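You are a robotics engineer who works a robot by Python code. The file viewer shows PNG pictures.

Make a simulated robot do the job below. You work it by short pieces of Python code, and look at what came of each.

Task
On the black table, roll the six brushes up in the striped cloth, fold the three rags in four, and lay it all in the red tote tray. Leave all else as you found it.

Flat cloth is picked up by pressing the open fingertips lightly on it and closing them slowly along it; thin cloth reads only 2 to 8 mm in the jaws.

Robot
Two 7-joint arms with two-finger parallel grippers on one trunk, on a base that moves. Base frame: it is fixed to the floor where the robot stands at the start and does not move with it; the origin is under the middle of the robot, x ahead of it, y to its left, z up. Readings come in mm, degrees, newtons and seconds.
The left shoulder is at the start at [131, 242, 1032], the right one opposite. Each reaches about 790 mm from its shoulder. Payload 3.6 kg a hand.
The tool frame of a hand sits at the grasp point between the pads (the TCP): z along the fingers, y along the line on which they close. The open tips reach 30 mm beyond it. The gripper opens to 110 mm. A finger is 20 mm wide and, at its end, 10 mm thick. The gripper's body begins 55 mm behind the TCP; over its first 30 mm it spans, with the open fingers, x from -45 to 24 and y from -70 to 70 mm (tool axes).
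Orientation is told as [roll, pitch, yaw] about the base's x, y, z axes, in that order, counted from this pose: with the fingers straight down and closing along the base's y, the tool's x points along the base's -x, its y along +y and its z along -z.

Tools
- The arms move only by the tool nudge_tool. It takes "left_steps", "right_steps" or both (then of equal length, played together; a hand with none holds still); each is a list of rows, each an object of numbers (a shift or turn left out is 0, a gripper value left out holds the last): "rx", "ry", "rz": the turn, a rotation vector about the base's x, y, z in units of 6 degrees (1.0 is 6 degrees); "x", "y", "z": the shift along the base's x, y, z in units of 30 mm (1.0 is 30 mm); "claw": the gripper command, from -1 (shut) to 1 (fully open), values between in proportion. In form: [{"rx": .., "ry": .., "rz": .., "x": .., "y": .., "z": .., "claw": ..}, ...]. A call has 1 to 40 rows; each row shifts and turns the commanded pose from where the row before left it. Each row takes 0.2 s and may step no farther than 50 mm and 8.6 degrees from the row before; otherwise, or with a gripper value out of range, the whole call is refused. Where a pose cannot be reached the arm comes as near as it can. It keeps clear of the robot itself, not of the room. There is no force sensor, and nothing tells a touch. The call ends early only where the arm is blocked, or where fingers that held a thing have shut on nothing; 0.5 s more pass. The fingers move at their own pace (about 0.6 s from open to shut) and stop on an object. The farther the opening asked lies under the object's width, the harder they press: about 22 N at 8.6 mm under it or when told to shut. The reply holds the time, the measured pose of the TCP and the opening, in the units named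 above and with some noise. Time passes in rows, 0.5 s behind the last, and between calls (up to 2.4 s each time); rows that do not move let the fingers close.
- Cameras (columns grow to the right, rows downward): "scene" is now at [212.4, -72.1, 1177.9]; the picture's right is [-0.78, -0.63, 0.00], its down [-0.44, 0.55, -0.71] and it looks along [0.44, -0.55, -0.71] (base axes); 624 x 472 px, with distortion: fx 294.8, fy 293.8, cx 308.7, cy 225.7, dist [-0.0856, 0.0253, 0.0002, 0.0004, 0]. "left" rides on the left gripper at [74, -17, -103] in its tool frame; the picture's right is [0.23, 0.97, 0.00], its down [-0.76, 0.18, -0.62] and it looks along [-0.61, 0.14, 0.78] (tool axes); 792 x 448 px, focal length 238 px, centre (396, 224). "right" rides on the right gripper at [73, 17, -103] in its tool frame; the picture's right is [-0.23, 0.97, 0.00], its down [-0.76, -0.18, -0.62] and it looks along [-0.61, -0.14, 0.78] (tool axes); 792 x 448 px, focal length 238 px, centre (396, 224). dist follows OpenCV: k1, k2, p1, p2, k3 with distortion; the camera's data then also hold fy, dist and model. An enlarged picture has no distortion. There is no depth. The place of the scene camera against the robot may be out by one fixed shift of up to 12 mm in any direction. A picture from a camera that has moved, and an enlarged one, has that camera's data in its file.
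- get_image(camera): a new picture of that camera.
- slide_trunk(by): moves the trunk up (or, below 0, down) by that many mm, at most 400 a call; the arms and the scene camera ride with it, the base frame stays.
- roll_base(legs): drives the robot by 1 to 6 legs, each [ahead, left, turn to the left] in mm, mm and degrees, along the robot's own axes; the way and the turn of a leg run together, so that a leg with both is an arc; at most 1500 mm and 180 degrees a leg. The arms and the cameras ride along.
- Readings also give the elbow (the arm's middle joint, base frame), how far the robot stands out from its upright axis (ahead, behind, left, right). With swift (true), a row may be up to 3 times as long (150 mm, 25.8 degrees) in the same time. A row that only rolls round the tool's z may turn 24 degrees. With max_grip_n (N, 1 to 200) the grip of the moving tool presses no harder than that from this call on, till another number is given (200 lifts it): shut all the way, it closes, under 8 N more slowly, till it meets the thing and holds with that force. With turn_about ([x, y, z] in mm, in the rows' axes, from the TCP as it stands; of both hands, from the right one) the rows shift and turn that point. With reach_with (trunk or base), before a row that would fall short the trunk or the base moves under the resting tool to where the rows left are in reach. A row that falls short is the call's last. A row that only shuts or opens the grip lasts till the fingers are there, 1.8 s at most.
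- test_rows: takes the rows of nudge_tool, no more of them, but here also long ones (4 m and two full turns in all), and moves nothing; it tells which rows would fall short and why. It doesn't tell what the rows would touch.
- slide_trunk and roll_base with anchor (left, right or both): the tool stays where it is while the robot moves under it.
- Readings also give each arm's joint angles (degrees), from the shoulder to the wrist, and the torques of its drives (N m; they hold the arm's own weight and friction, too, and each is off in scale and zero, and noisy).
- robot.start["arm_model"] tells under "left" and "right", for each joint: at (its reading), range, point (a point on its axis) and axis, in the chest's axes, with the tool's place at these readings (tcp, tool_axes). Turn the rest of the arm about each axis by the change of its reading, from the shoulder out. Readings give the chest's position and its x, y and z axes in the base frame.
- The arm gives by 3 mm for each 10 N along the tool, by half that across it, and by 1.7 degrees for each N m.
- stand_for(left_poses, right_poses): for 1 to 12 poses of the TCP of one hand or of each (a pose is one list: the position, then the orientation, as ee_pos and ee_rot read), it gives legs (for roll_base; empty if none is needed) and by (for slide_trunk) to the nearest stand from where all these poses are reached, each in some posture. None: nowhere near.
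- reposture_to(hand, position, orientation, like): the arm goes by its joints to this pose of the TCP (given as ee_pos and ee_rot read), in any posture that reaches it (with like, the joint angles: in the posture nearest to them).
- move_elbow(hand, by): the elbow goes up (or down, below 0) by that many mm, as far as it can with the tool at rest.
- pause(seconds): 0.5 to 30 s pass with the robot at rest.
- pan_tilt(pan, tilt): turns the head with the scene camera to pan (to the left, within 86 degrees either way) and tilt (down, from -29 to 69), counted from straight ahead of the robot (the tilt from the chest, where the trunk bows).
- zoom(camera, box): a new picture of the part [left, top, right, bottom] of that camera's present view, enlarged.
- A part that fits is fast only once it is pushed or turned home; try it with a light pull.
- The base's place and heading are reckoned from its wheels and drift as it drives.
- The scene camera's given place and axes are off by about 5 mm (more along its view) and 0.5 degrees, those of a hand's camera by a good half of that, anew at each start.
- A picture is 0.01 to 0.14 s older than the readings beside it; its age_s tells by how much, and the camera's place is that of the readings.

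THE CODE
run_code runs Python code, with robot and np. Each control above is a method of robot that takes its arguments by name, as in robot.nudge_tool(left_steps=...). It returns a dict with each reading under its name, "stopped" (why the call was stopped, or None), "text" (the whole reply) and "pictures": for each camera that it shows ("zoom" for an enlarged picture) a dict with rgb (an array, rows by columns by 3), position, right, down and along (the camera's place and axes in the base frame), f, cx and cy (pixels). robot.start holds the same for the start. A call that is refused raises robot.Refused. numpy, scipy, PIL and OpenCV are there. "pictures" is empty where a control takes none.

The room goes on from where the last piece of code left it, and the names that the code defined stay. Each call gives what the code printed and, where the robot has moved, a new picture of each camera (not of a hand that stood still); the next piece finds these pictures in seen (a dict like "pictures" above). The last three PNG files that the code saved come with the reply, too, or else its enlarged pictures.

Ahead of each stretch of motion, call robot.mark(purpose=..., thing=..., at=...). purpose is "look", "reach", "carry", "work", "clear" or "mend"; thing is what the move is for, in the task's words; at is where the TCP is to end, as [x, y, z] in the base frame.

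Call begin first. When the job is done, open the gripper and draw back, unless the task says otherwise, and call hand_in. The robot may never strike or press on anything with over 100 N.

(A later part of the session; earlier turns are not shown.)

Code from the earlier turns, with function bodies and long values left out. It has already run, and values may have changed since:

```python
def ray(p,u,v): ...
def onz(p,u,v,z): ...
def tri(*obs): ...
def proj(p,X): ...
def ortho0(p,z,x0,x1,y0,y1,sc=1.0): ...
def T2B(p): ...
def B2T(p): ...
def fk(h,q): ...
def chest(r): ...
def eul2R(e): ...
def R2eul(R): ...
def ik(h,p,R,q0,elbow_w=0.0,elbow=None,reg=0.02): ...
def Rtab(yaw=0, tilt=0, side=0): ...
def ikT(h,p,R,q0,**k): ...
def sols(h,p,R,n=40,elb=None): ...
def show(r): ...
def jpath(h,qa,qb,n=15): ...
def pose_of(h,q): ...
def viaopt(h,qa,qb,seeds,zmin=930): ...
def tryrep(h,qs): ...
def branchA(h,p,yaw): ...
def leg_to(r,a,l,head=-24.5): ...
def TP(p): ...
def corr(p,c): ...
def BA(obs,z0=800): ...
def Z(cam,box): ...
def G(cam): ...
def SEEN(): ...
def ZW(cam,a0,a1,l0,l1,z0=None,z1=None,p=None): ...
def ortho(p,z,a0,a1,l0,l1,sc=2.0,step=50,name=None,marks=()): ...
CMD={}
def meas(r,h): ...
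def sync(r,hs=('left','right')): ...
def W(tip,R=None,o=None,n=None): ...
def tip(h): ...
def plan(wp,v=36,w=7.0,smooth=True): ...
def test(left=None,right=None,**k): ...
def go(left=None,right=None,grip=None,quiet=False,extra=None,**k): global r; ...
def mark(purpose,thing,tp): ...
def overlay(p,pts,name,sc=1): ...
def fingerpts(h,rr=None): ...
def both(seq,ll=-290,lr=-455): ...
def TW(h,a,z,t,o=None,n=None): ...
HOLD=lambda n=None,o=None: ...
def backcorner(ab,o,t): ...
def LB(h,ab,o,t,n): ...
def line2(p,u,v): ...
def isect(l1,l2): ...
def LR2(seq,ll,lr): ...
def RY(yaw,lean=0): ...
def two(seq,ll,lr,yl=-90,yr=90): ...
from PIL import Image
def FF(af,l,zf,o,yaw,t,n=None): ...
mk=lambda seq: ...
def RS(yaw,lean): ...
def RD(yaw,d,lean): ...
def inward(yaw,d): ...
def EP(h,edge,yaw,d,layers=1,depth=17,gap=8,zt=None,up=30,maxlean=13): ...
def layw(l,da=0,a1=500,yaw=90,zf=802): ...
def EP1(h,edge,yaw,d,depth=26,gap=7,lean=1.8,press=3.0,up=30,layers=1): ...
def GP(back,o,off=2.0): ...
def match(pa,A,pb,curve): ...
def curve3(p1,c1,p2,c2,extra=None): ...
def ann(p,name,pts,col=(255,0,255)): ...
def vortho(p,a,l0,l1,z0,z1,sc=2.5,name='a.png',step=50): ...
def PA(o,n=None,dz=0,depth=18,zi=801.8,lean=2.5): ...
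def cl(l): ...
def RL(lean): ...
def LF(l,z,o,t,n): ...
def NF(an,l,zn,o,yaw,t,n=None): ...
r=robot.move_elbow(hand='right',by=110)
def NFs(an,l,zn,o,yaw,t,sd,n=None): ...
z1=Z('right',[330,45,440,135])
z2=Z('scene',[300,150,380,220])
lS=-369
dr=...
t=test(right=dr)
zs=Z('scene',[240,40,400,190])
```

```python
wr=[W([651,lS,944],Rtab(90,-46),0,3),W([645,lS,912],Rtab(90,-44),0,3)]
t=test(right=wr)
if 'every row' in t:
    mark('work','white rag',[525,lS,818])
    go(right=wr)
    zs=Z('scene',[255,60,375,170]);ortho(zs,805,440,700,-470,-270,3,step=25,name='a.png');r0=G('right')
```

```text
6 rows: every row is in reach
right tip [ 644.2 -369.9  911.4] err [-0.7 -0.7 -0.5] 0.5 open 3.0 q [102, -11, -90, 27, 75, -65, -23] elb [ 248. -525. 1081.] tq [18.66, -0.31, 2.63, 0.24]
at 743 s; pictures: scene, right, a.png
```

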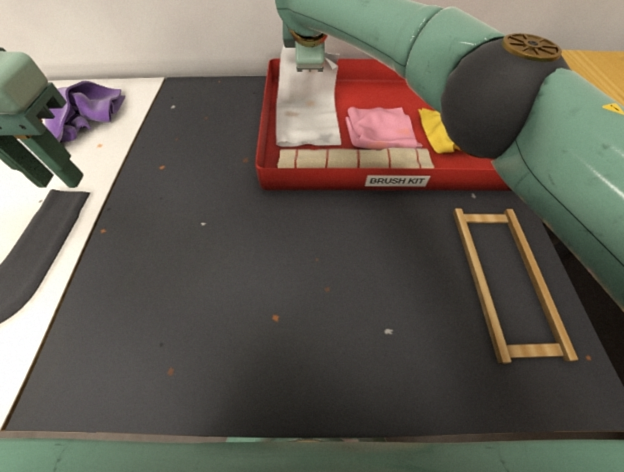

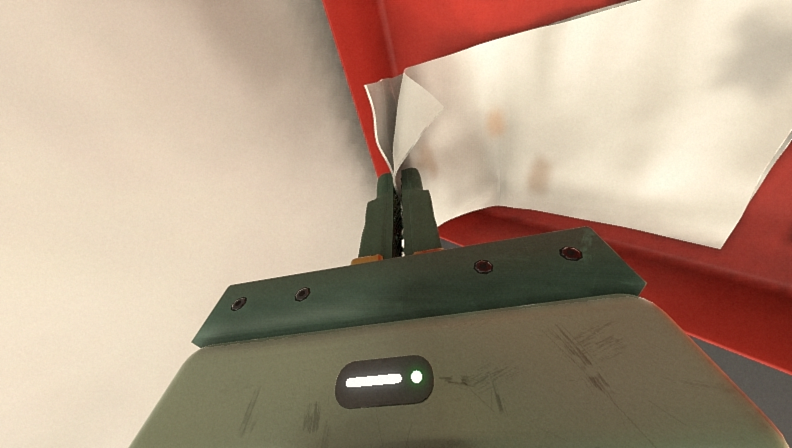

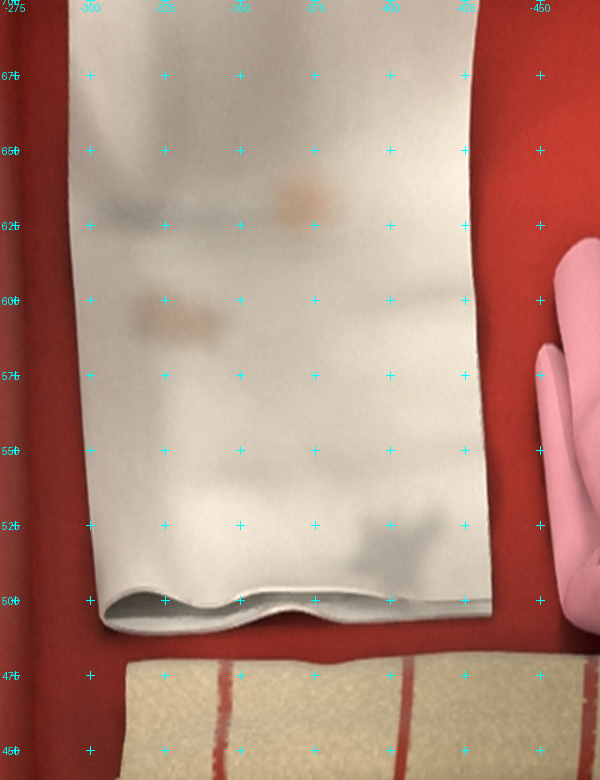

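```python
wr=[W([a,l,z],Rtab(93,t),0,n) for a,l,z,t,n in [(610,-369,917,-42,2),(570,-376,904,-36,2),(540,-385,880,-30,2),(521,-390,855,-26,2)]]
t=test(right=wr)
if 'every row' in t:
    go(right=wr)
    zs=Z('scene',[255,60,375,170]);zr=Z('right',[200,0,560,204])
```

```text
8 rows: every row is in reach
right tip [ 519.9 -390.6  854.3] err [-1.1 -0.7 -0.7] 0.2 open 3.0 q [102, 8, -96, 69, 92, -86, -2] elb [ 260. -629. 1083.] tq [17.37, 0.11, 5.13, -0.11]
at 745 s; pictures: scene, right, 1260_zoom.png, 1261_zoom.png
```

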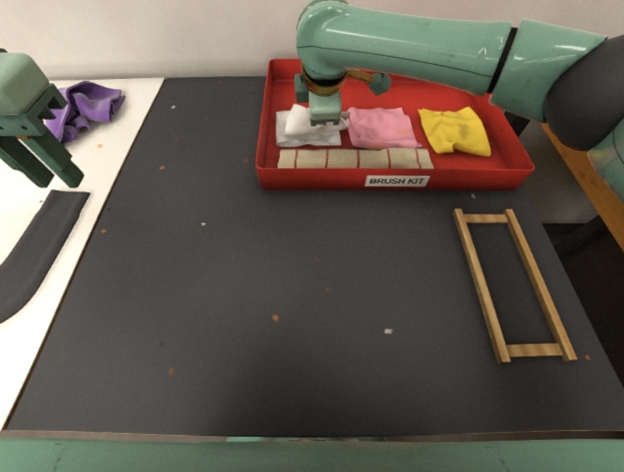

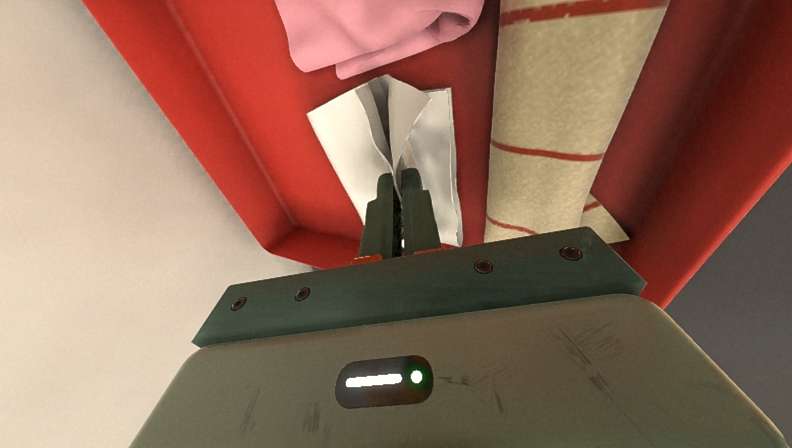

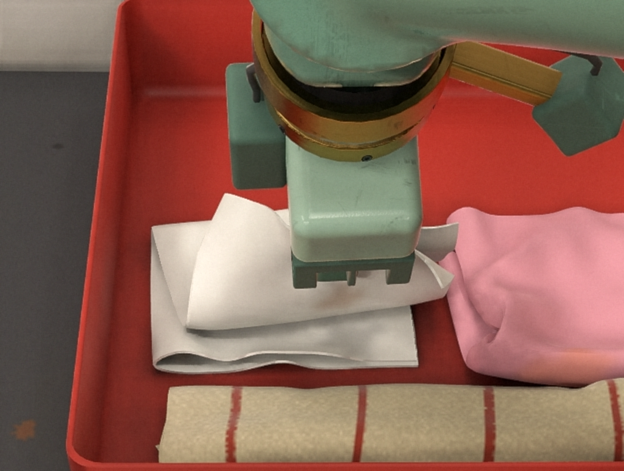

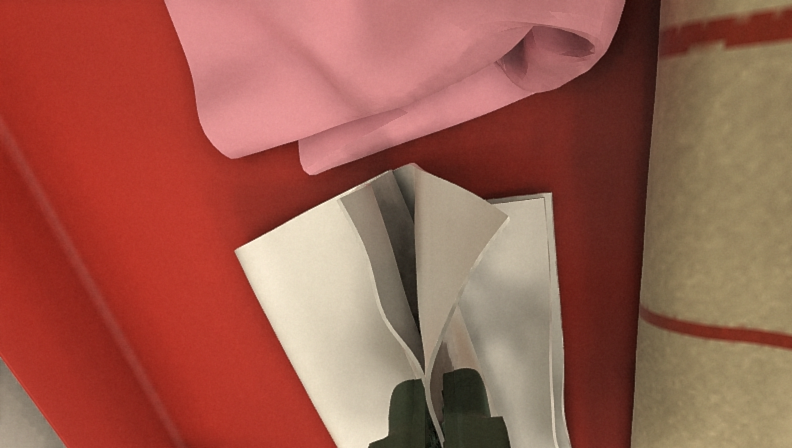

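```python
print('foldR',onz(zr,235,251,808),'endR',onz(zr,551,194,803),'foldL',onz(zs,152,227,808),'endL',onz(zs,154,366,805),'endR',onz(zs,417,366,803))
print('kneeL',onz(zs,188,329,815))
```

```text
foldR [ 626.5 -425.3  808. ] endR [ 500.5 -432.7  803. ] foldL [ 597.  -296.1  808. ] endL [ 493.4 -303.9  805. ] endR [ 497.1 -433.7  803. ]
kneeL [ 508.7 -320.5  815. ]
at 745 s; pictures: none, as the robot has not moved
```

```python
wr=[W([a,l,z],Rtab(93,t),0,n) for a,l,z,t,n in [(565,-372,895,-35,2),(620,-364,912,-43,3),(630,-362,903,-43,2)]]
t=test(right=wr)
if 'every row' in t:
    mark('mend','white rag',wr[-1]['tip'])
    go(right=wr)
    zs=Z('scene',[255,60,375,170]);zr=Z('right',[330,0,792,260])
```

```text
7 rows: every row is in reach
right tip [ 628.5 -362.3  902.1] err [-1.4 -0.2 -0.8] 0.4 open 3.0 q [102, -8, -93, 36, 76, -68, -19] elb [ 252. -540. 1081.] tq [18.33, 0.16, 3.03, 0.29]
at 747 s; pictures: scene, right, 1265_zoom.png, 1266_zoom.png
```

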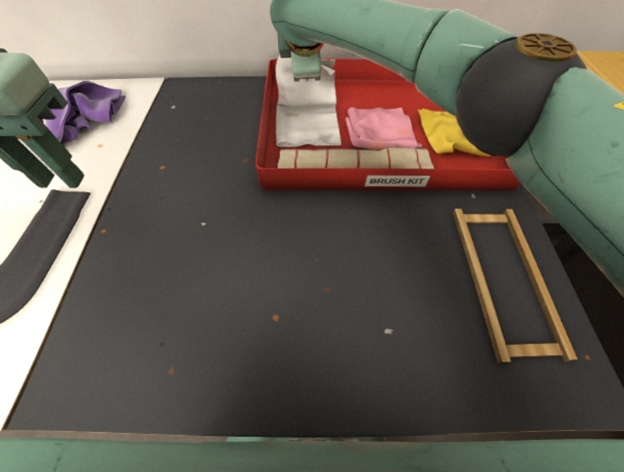

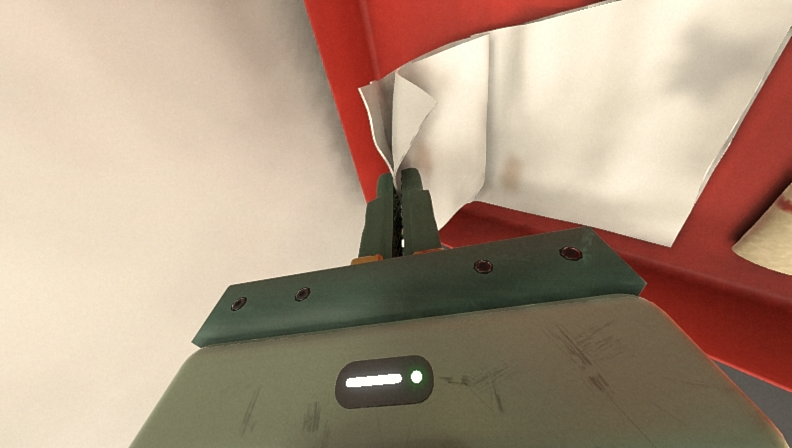

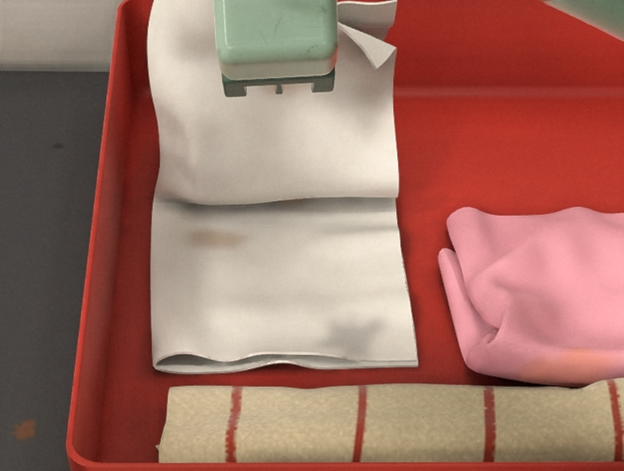

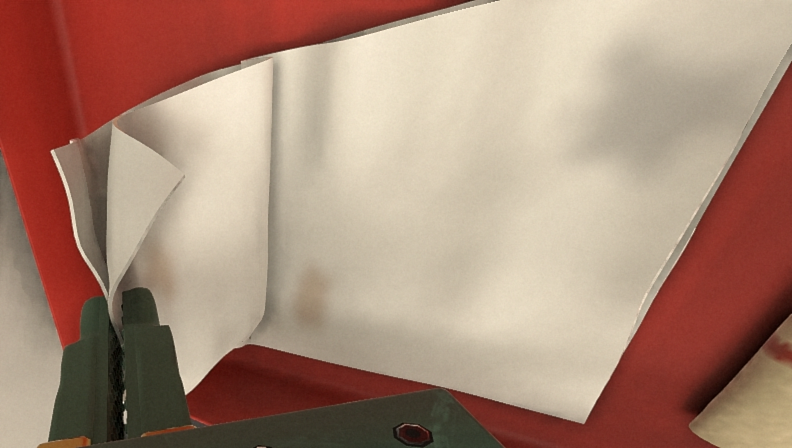

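```python
print('kneeR',tri((zs,398,195),(zr,272,60)),'foldR',onz(zr,241,61,803),'foldL',onz(zr,247,344,805),onz(zs,154,200,806),'endL',onz(zr,585,423,804))
```

```text
kneeR (array([ 616.1, -427.2,  815.4]), [0.9, 0.9]) foldR [ 635.6 -427.1  803. ] foldL [ 629.  -291.8  805. ] [ 623.2 -295.1  806. ] endL [ 490.4 -297.3  804. ]
at 747 s; pictures: none, as the robot has not moved
```

```python
wr=[W([a,l,z],Rtab(93,t),0,n) for a,l,z,t,n in [(600,-364,902,-41,2),(565,-366,886,-36,2),(538,-368,859,-31,2),(523,-369,836,-27,2),(517,-369,822,-24,2)]]
t=test(right=wr)
if 'every row' in t:
    mark('work','white rag',wr[-1]['tip'])
    go(right=wr)
    zs=Z('scene',[255,60,375,170]);zr=Z('right',[200,0,560,204])
```

```text
10 rows: every row is in reach
right tip [ 516.3 -369.6  821.3] err [-0.7 -0.5 -0.7] 0.1 open 3.0 q [98, 3, -95, 63, 90, -85, -3] elb [ 259. -603. 1062.] tq [17.24, 0.24, 4.66, 0.5]
at 750 s; pictures: scene, right, 1270_zoom.png, 1271_zoom.png
```

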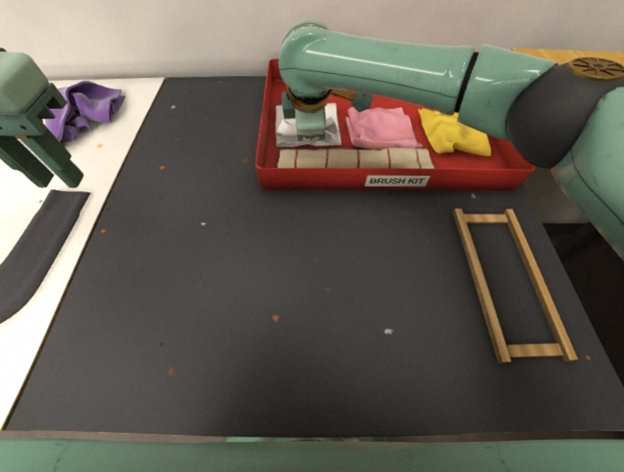

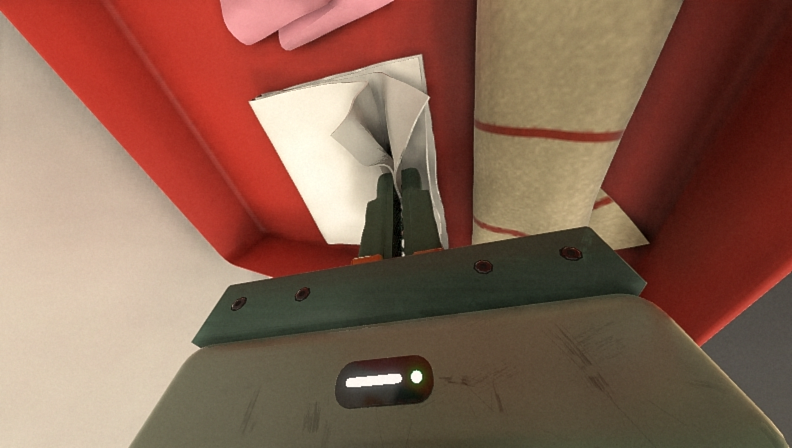

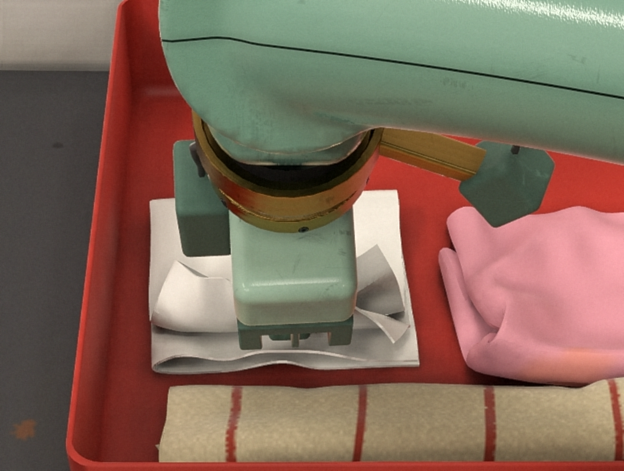

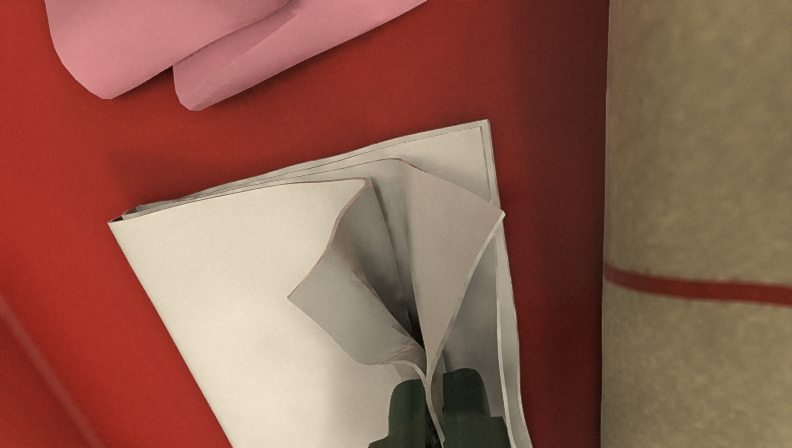

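```python
print('foldR',tri((zs,398,191),(zr,109,223)),'endR',onz(zr,488,120,803),'foldL',onz(zs,150,200,808),'endL',onz(zs,153,366,805))
print('outer corner',tri((zs,377,246),(zr,288,298)),'outer hinge',tri((zs,404,290),(zr,369,179)),'inner corner',tri((zs,398,344),(zr,504,215)))
```

```text
foldR (array([ 616.5, -427.6,  819.2]), [1.9, 1.9]) endR [ 500.5 -434.2  803. ] foldL [ 619.8 -293.4  808. ] endL [ 493.1 -303.4  805. ]
outer corner (array([ 536.5, -411.6,  843.9]), [1.4, 1.4]) outer hinge (array([ 520.3, -427.7,  828.4]), [2.0, 2.0]) inner corner (array([ 490.9, -420.6,  823.2]), [1.9, 1.9])
at 750 s; pictures: none, as the robot has not moved
```

```python
CMD['right'][2]=3.0;lS=-369
wr=[FF(518,lS,822,12,93,-14,2),FF(503,lS,819,12,93,-3,3),FF(501,lS,840,12,93,-3,2),W([495,-375,880],Rtab(93,-6),12,2),W([500,-410,925],Rtab(90,-14),12,3)]
t=test(right=wr)
if 'every row' in t:
    mark('clear','white rag',wr[-1]['tip'])
    go(right=wr)
    zs=Z('scene',[262,80,372,165]);zr=Z('right',[220,30,520,230])
```

```text
12 rows: every row is in reach
right tip [ 499.1 -410.8  924.5] err [-0.8 -0.7 -0.5] 0.4 open 12.2 q [108, 8, -88, 64, 114, -104, -2] elb [ 259. -630. 1118.] tq [17.26, 0.15, 4.97, -0.23]
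at 752 s; pictures: scene, right, 1275_zoom.png, 1276_zoom.png
```

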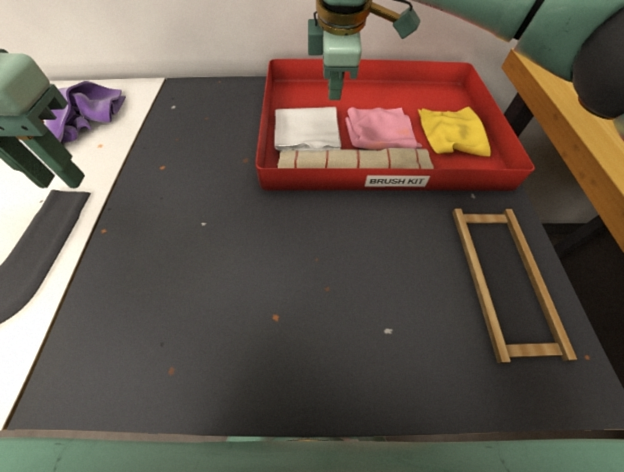

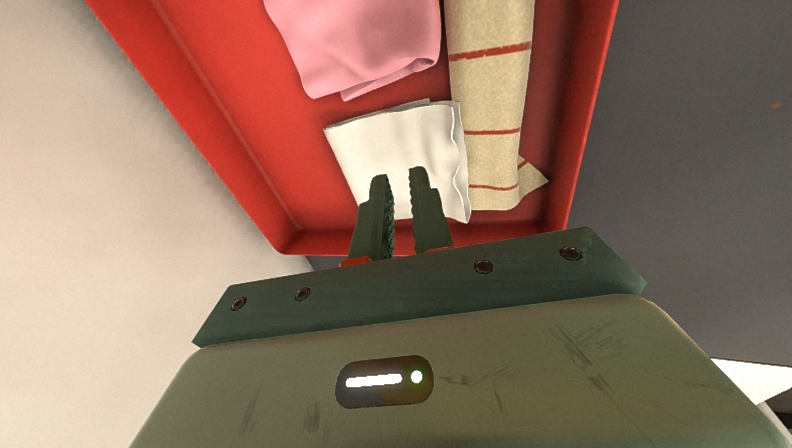

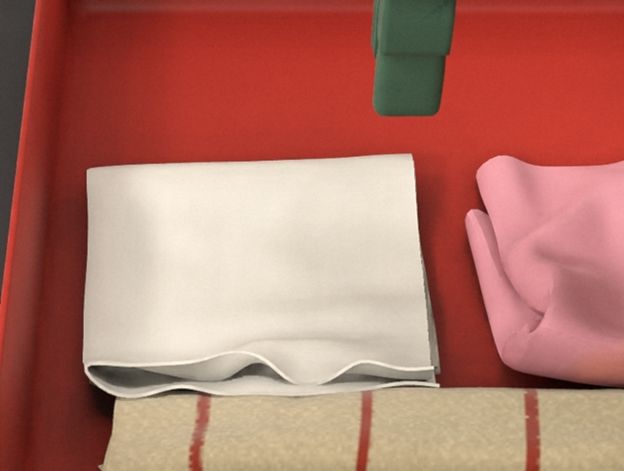

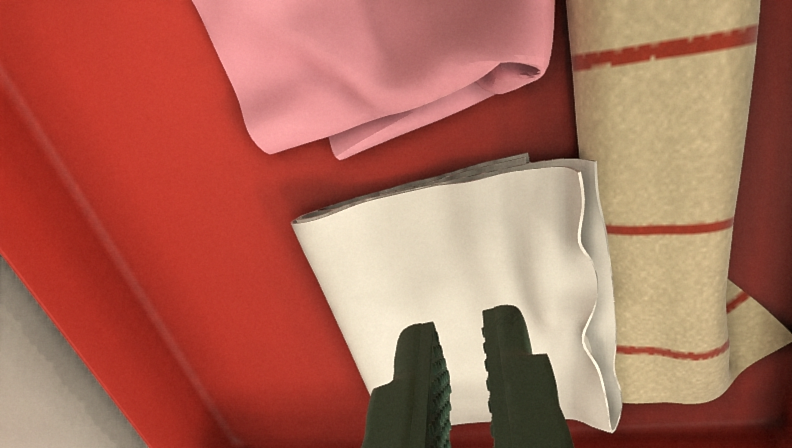

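```python
print('inner',tri((zs,438,386),(zr,596,162)),'outer',tri((zs,434,368),(zr,581,172)),'bottom',tri((zs,440,373),(zr,528,154)),onz(zr,528,154,803),'fold',tri((zs,412,154),(zr,293,222)),'tube',tri((zs,84,372),(zr,613,432)))
```

```text
inner (array([ 465.1, -429.3,  821.3]), [1.2, 1.2]) outer (array([ 470.7, -427.7,  824.7]), [1.3, 1.3]) bottom (array([ 493.5, -433. ,  801.6]), [1.5, 1.5]) [ 493.9 -431.9  803. ] fold (array([ 607.1, -426.4,  815.4]), [1.0, 1.0]) tube (array([ 464.4, -302. ,  829. ]), [2.4, 2.4])
at 752 s; pictures: none, as the robot has not moved
```

```python
Rw=Rtab(3,-17)
wr=[W([512,-372,875],Rw,66),W([516,-366,828],Rw,66,3),W([516,-366,811.6],Rw,66,2)]
w2=[W([544,-367,811.6],Rw,66,5),W([543,-367,835],Rw,66,2)]
t=test(right=wr+w2)
if 'every row' in t:
    mark('mend','white rag',w2[0]['tip'])
    go(right=wr)
    e=meas(r,'right')[0][2]-CMD['right'][0][2]
    if e<3: go(right=w2,smooth=False)
    zs=Z('scene',[262,80,372,165]);zr=G('right')
```

```text
25 rows: every row is in reach
right tip [ 514.6 -366.4  813.3] err [-1.4 -0.4  1.7] 0.2 open 66.1 q [102, -2, -103, 52, 105, -82, 78] elb [ 258. -577. 1077.] tq [15.12, -0.06, 3.45, -0.33]
right tip [ 541.6 -367.   834.1] err [-1.3 -0.1 -0.9] 0.2 open 66.1 q [102, -7, -99, 38, 107, -84, 69] elb [ 254. -549. 1078.] tq [18.1, 0.22, 3.4, -0.37]
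at 758 s; pictures: scene, right, 1281_zoom.png
```

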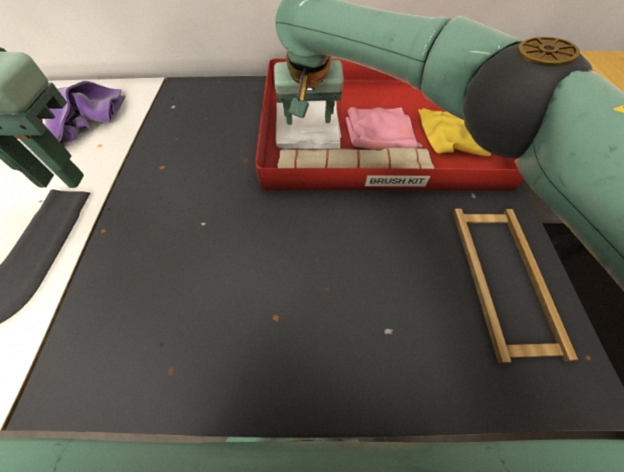

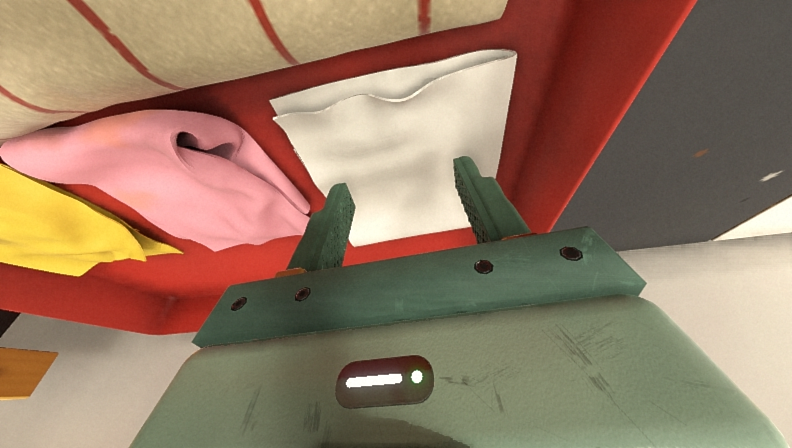

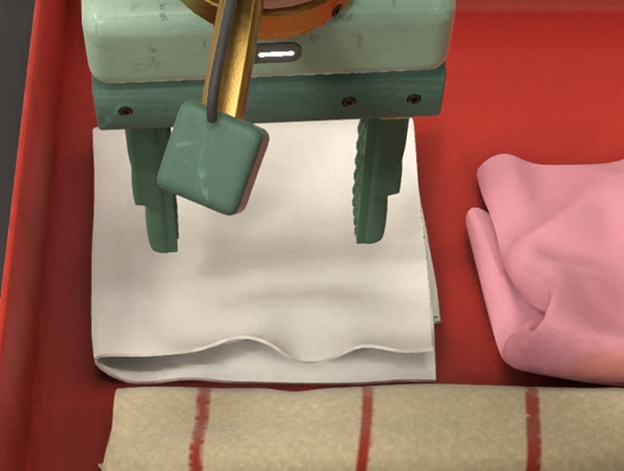

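```python
z1=Z('right',[250,70,400,190]);z2=Z('scene',[315,120,360,154])
print('inner',tri((zs,436,381),(zr,270,100)),'outer',tri((zs,435,349),(zr,273,118)),'bottom',onz(zs,440,322,803),'fold',onz(zr,353,246,812))
```

```text
inner (array([ 491. , -433.5,  799.2]), [0.8, 0.8]) outer (array([ 496. , -432.1,  810.2]), [0.6, 0.6]) bottom [ 518.6 -435.4  803. ] fold [ 643.7 -433.6  812. ]
at 758 s; pictures: 1284_zoom.png, 1285_zoom.png
```

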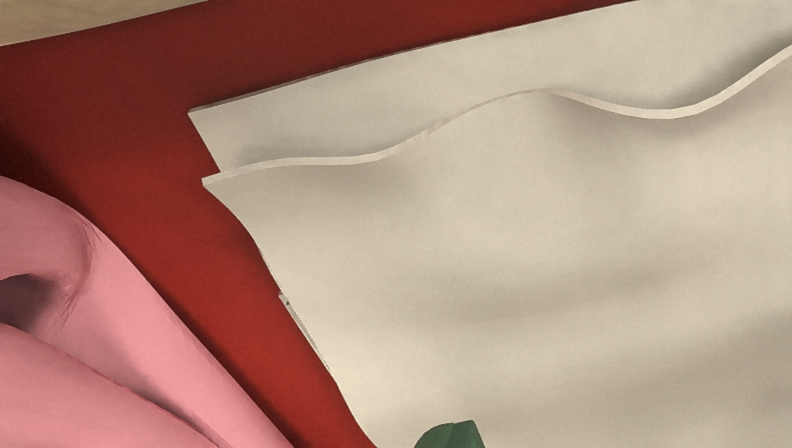

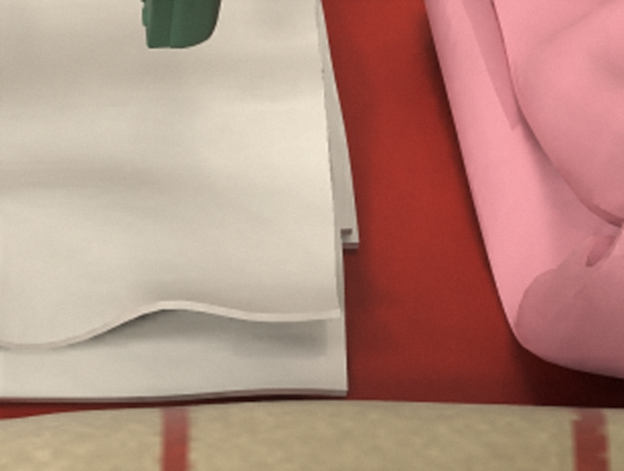

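```python
wr=[W([530,-400,885],Rtab(20,-17),80,3),W([505,-625,915],Rtab(90,-16),108)]
t=test(right=wr)
if 'every row' in t:
    mark('clear','rags',wr[-1]['tip'])
    go(right=wr)
    zs=Z('scene',[335,90,505,175]);zr=Z('right',[200,0,560,270]);r0=G('right');ortho(r0,810,440,680,-780,-420,2.8,step=25,name='a.png');Image.fromarray(zs['rgb']).save('b.png');Image.fromarray(zr['rgb']).save('c.png')
```

```text
14 rows: every row is in reach
right tip [ 503.8 -626.3  914.4] err [-1.  -1.2 -0.5] 0.5 open 107.9 q [106, 40, -88, 80, 111, -99, -19] elb [ 206. -790. 1106.] tq [16.51, 0.16, 5.56, -0.07]
at 762 s; pictures: scene, right, a.png, b.png, c.png
```

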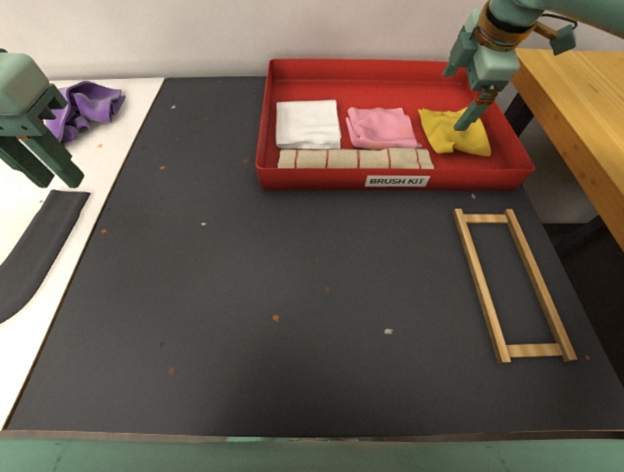

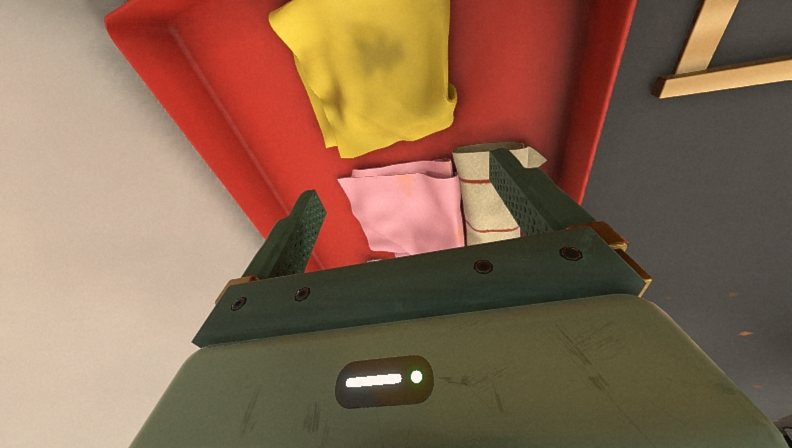

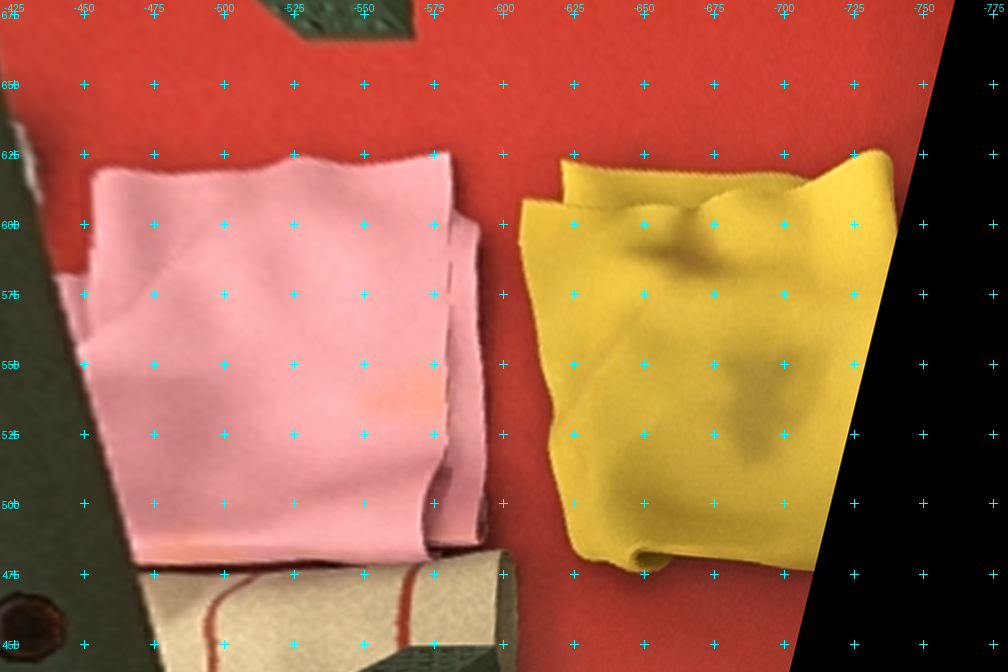

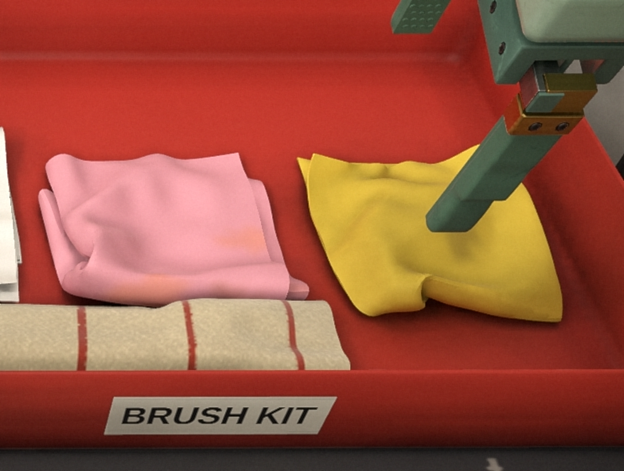

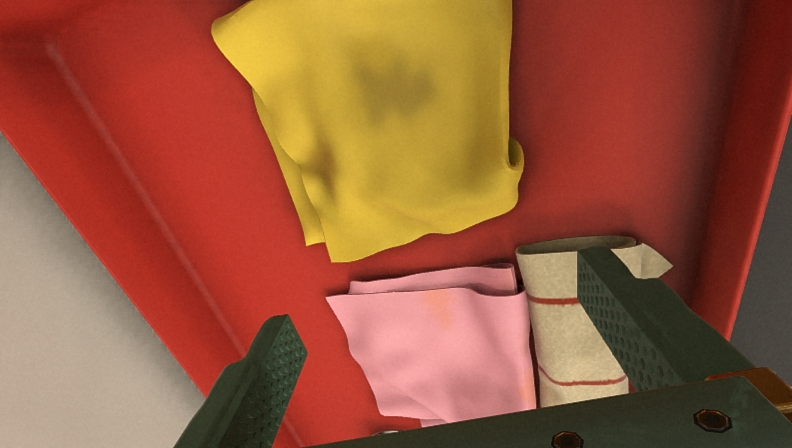

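```python
z1=Z('right',[325,130,475,215]);z2=Z('right',[290,90,400,175]);z3=Z('right',[435,125,565,200])
```

```text
at 762 s; pictures: 1292_zoom.png, 1293_zoom.png, 1294_zoom.png
```

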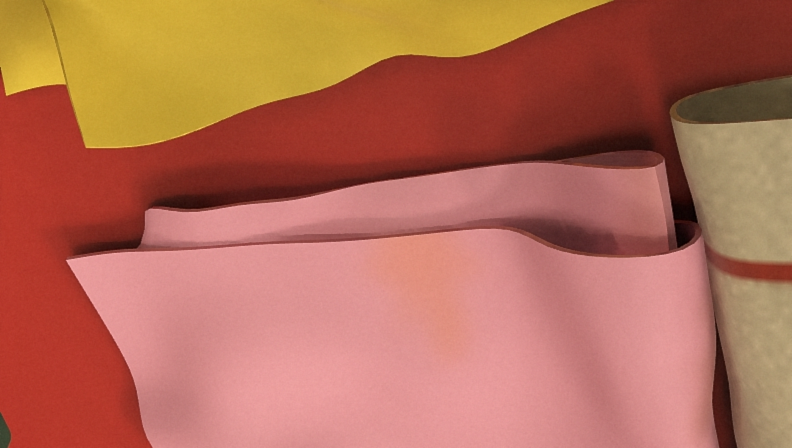

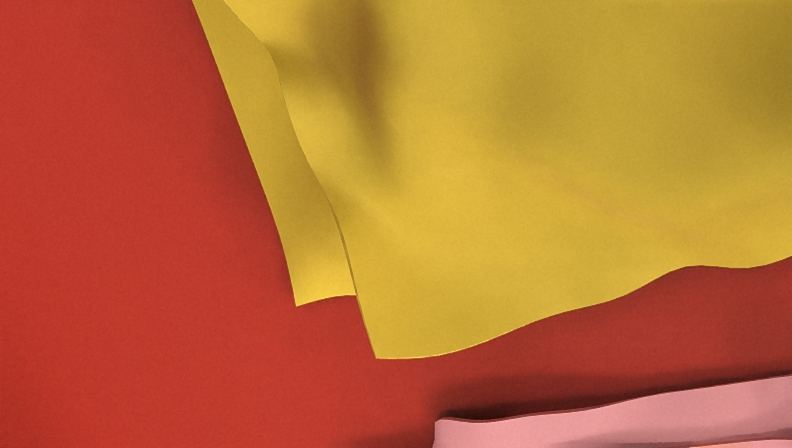

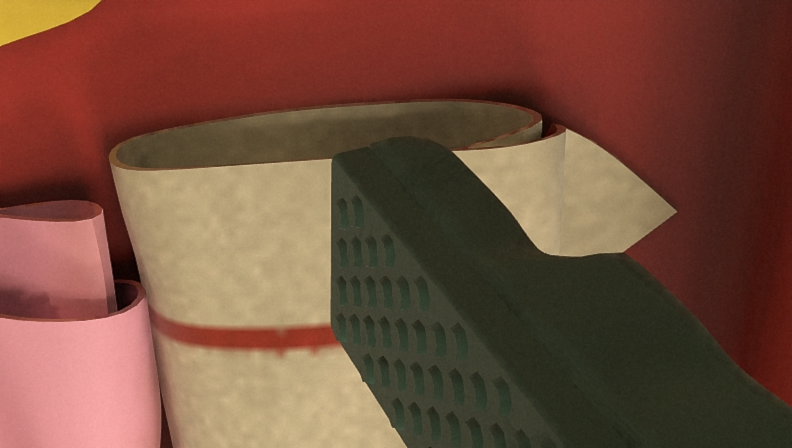

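```python
wr=[W([300,-610,985],Rtab(100,-4),108)];wl=[HOLD(None,100)]
try:
    t=test(left=wl,right=wr)
except Exception as e:
    print(e);wl=[W(None,None,100)];t=test(left=wl,right=wr)
if 'every row' in t:
    mark('clear','red tote tray',wr[-1]['tip'])
    go(left=wl,right=wr)
    zt4=Z('scene',[245,45,550,200]);ortho(zt4,810,370,760,-790,-260,2.0,name='a.png');Image.fromarray(zt4['rgb']).save('b.png')
```

```text
7 rows: every row is in reach
left tip [250.4 -90.5 974.7] err [ 0.4 -0.5 -0.3] 0.1 open 100.3 q [116, 67, -83, 127, 150, -127, 107] elb [  93.  145. 1130.] tq [9.27, -2.4, 6.04, -1.25]
right tip [ 298.9 -611.4  984. ] err [-1.1 -1.3 -1. ] 0.2 open 107.9 q [124, 56, -93, 120, 142, -117, 3] elb [ 134. -856. 1162.] tq [11.34, -1.51, 4.92, -1.36]
at 763 s; pictures: scene, right, left, a.png, b.png
```

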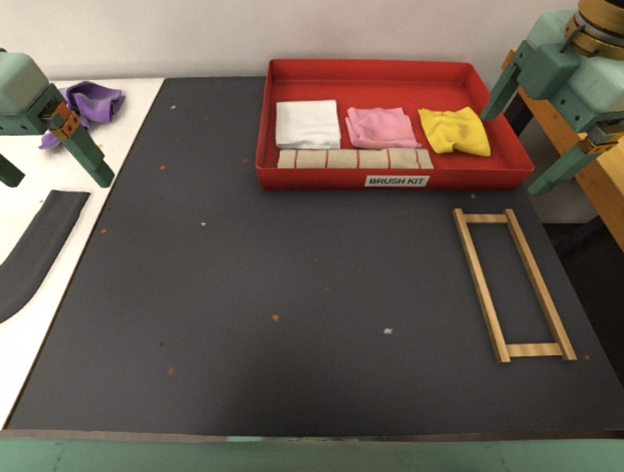

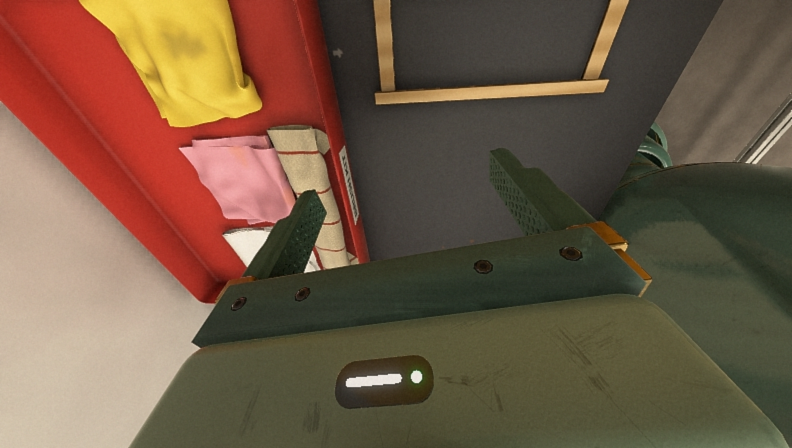

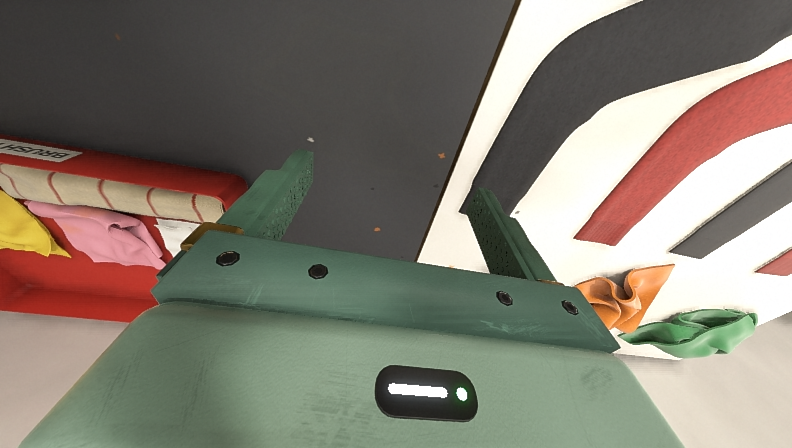

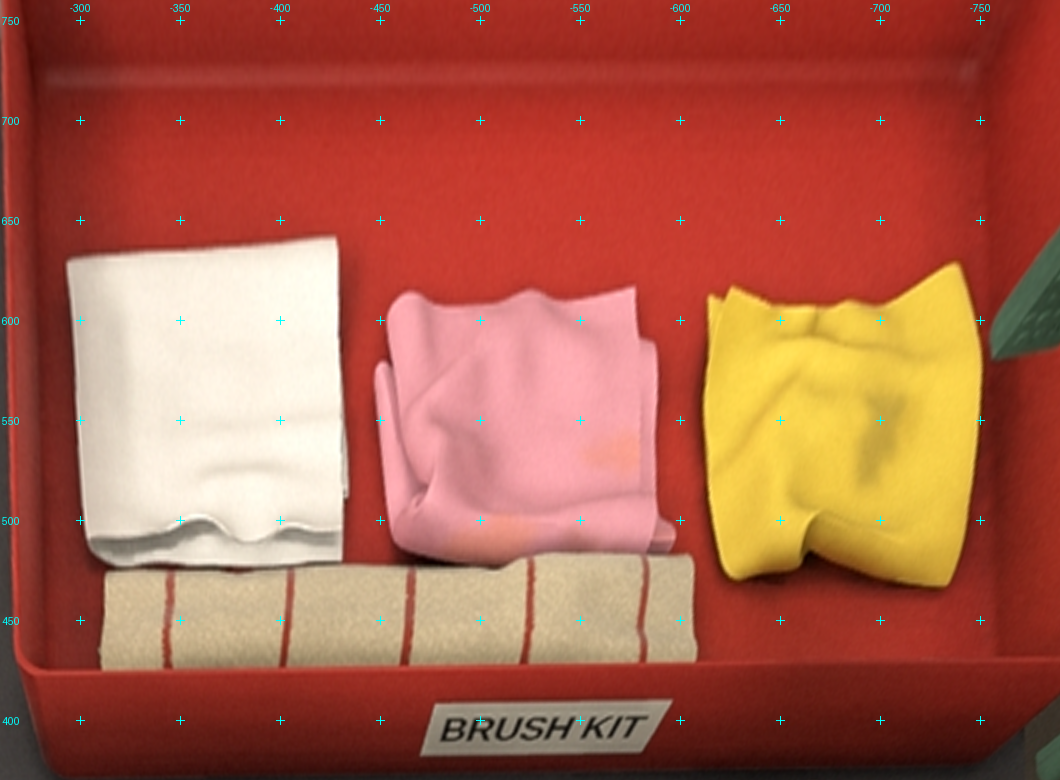

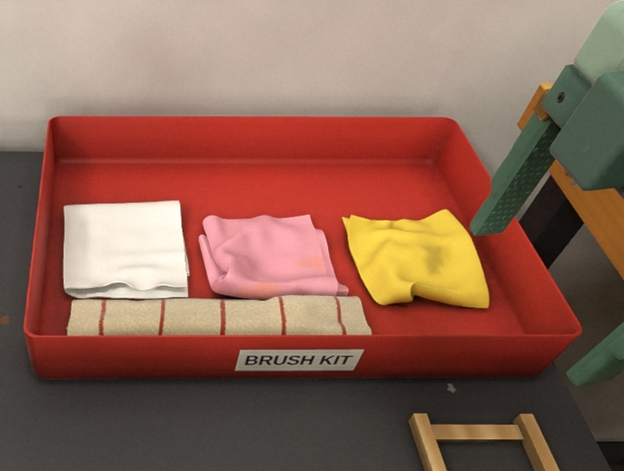

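Request:
hand_in()

```text
Handed in.
```

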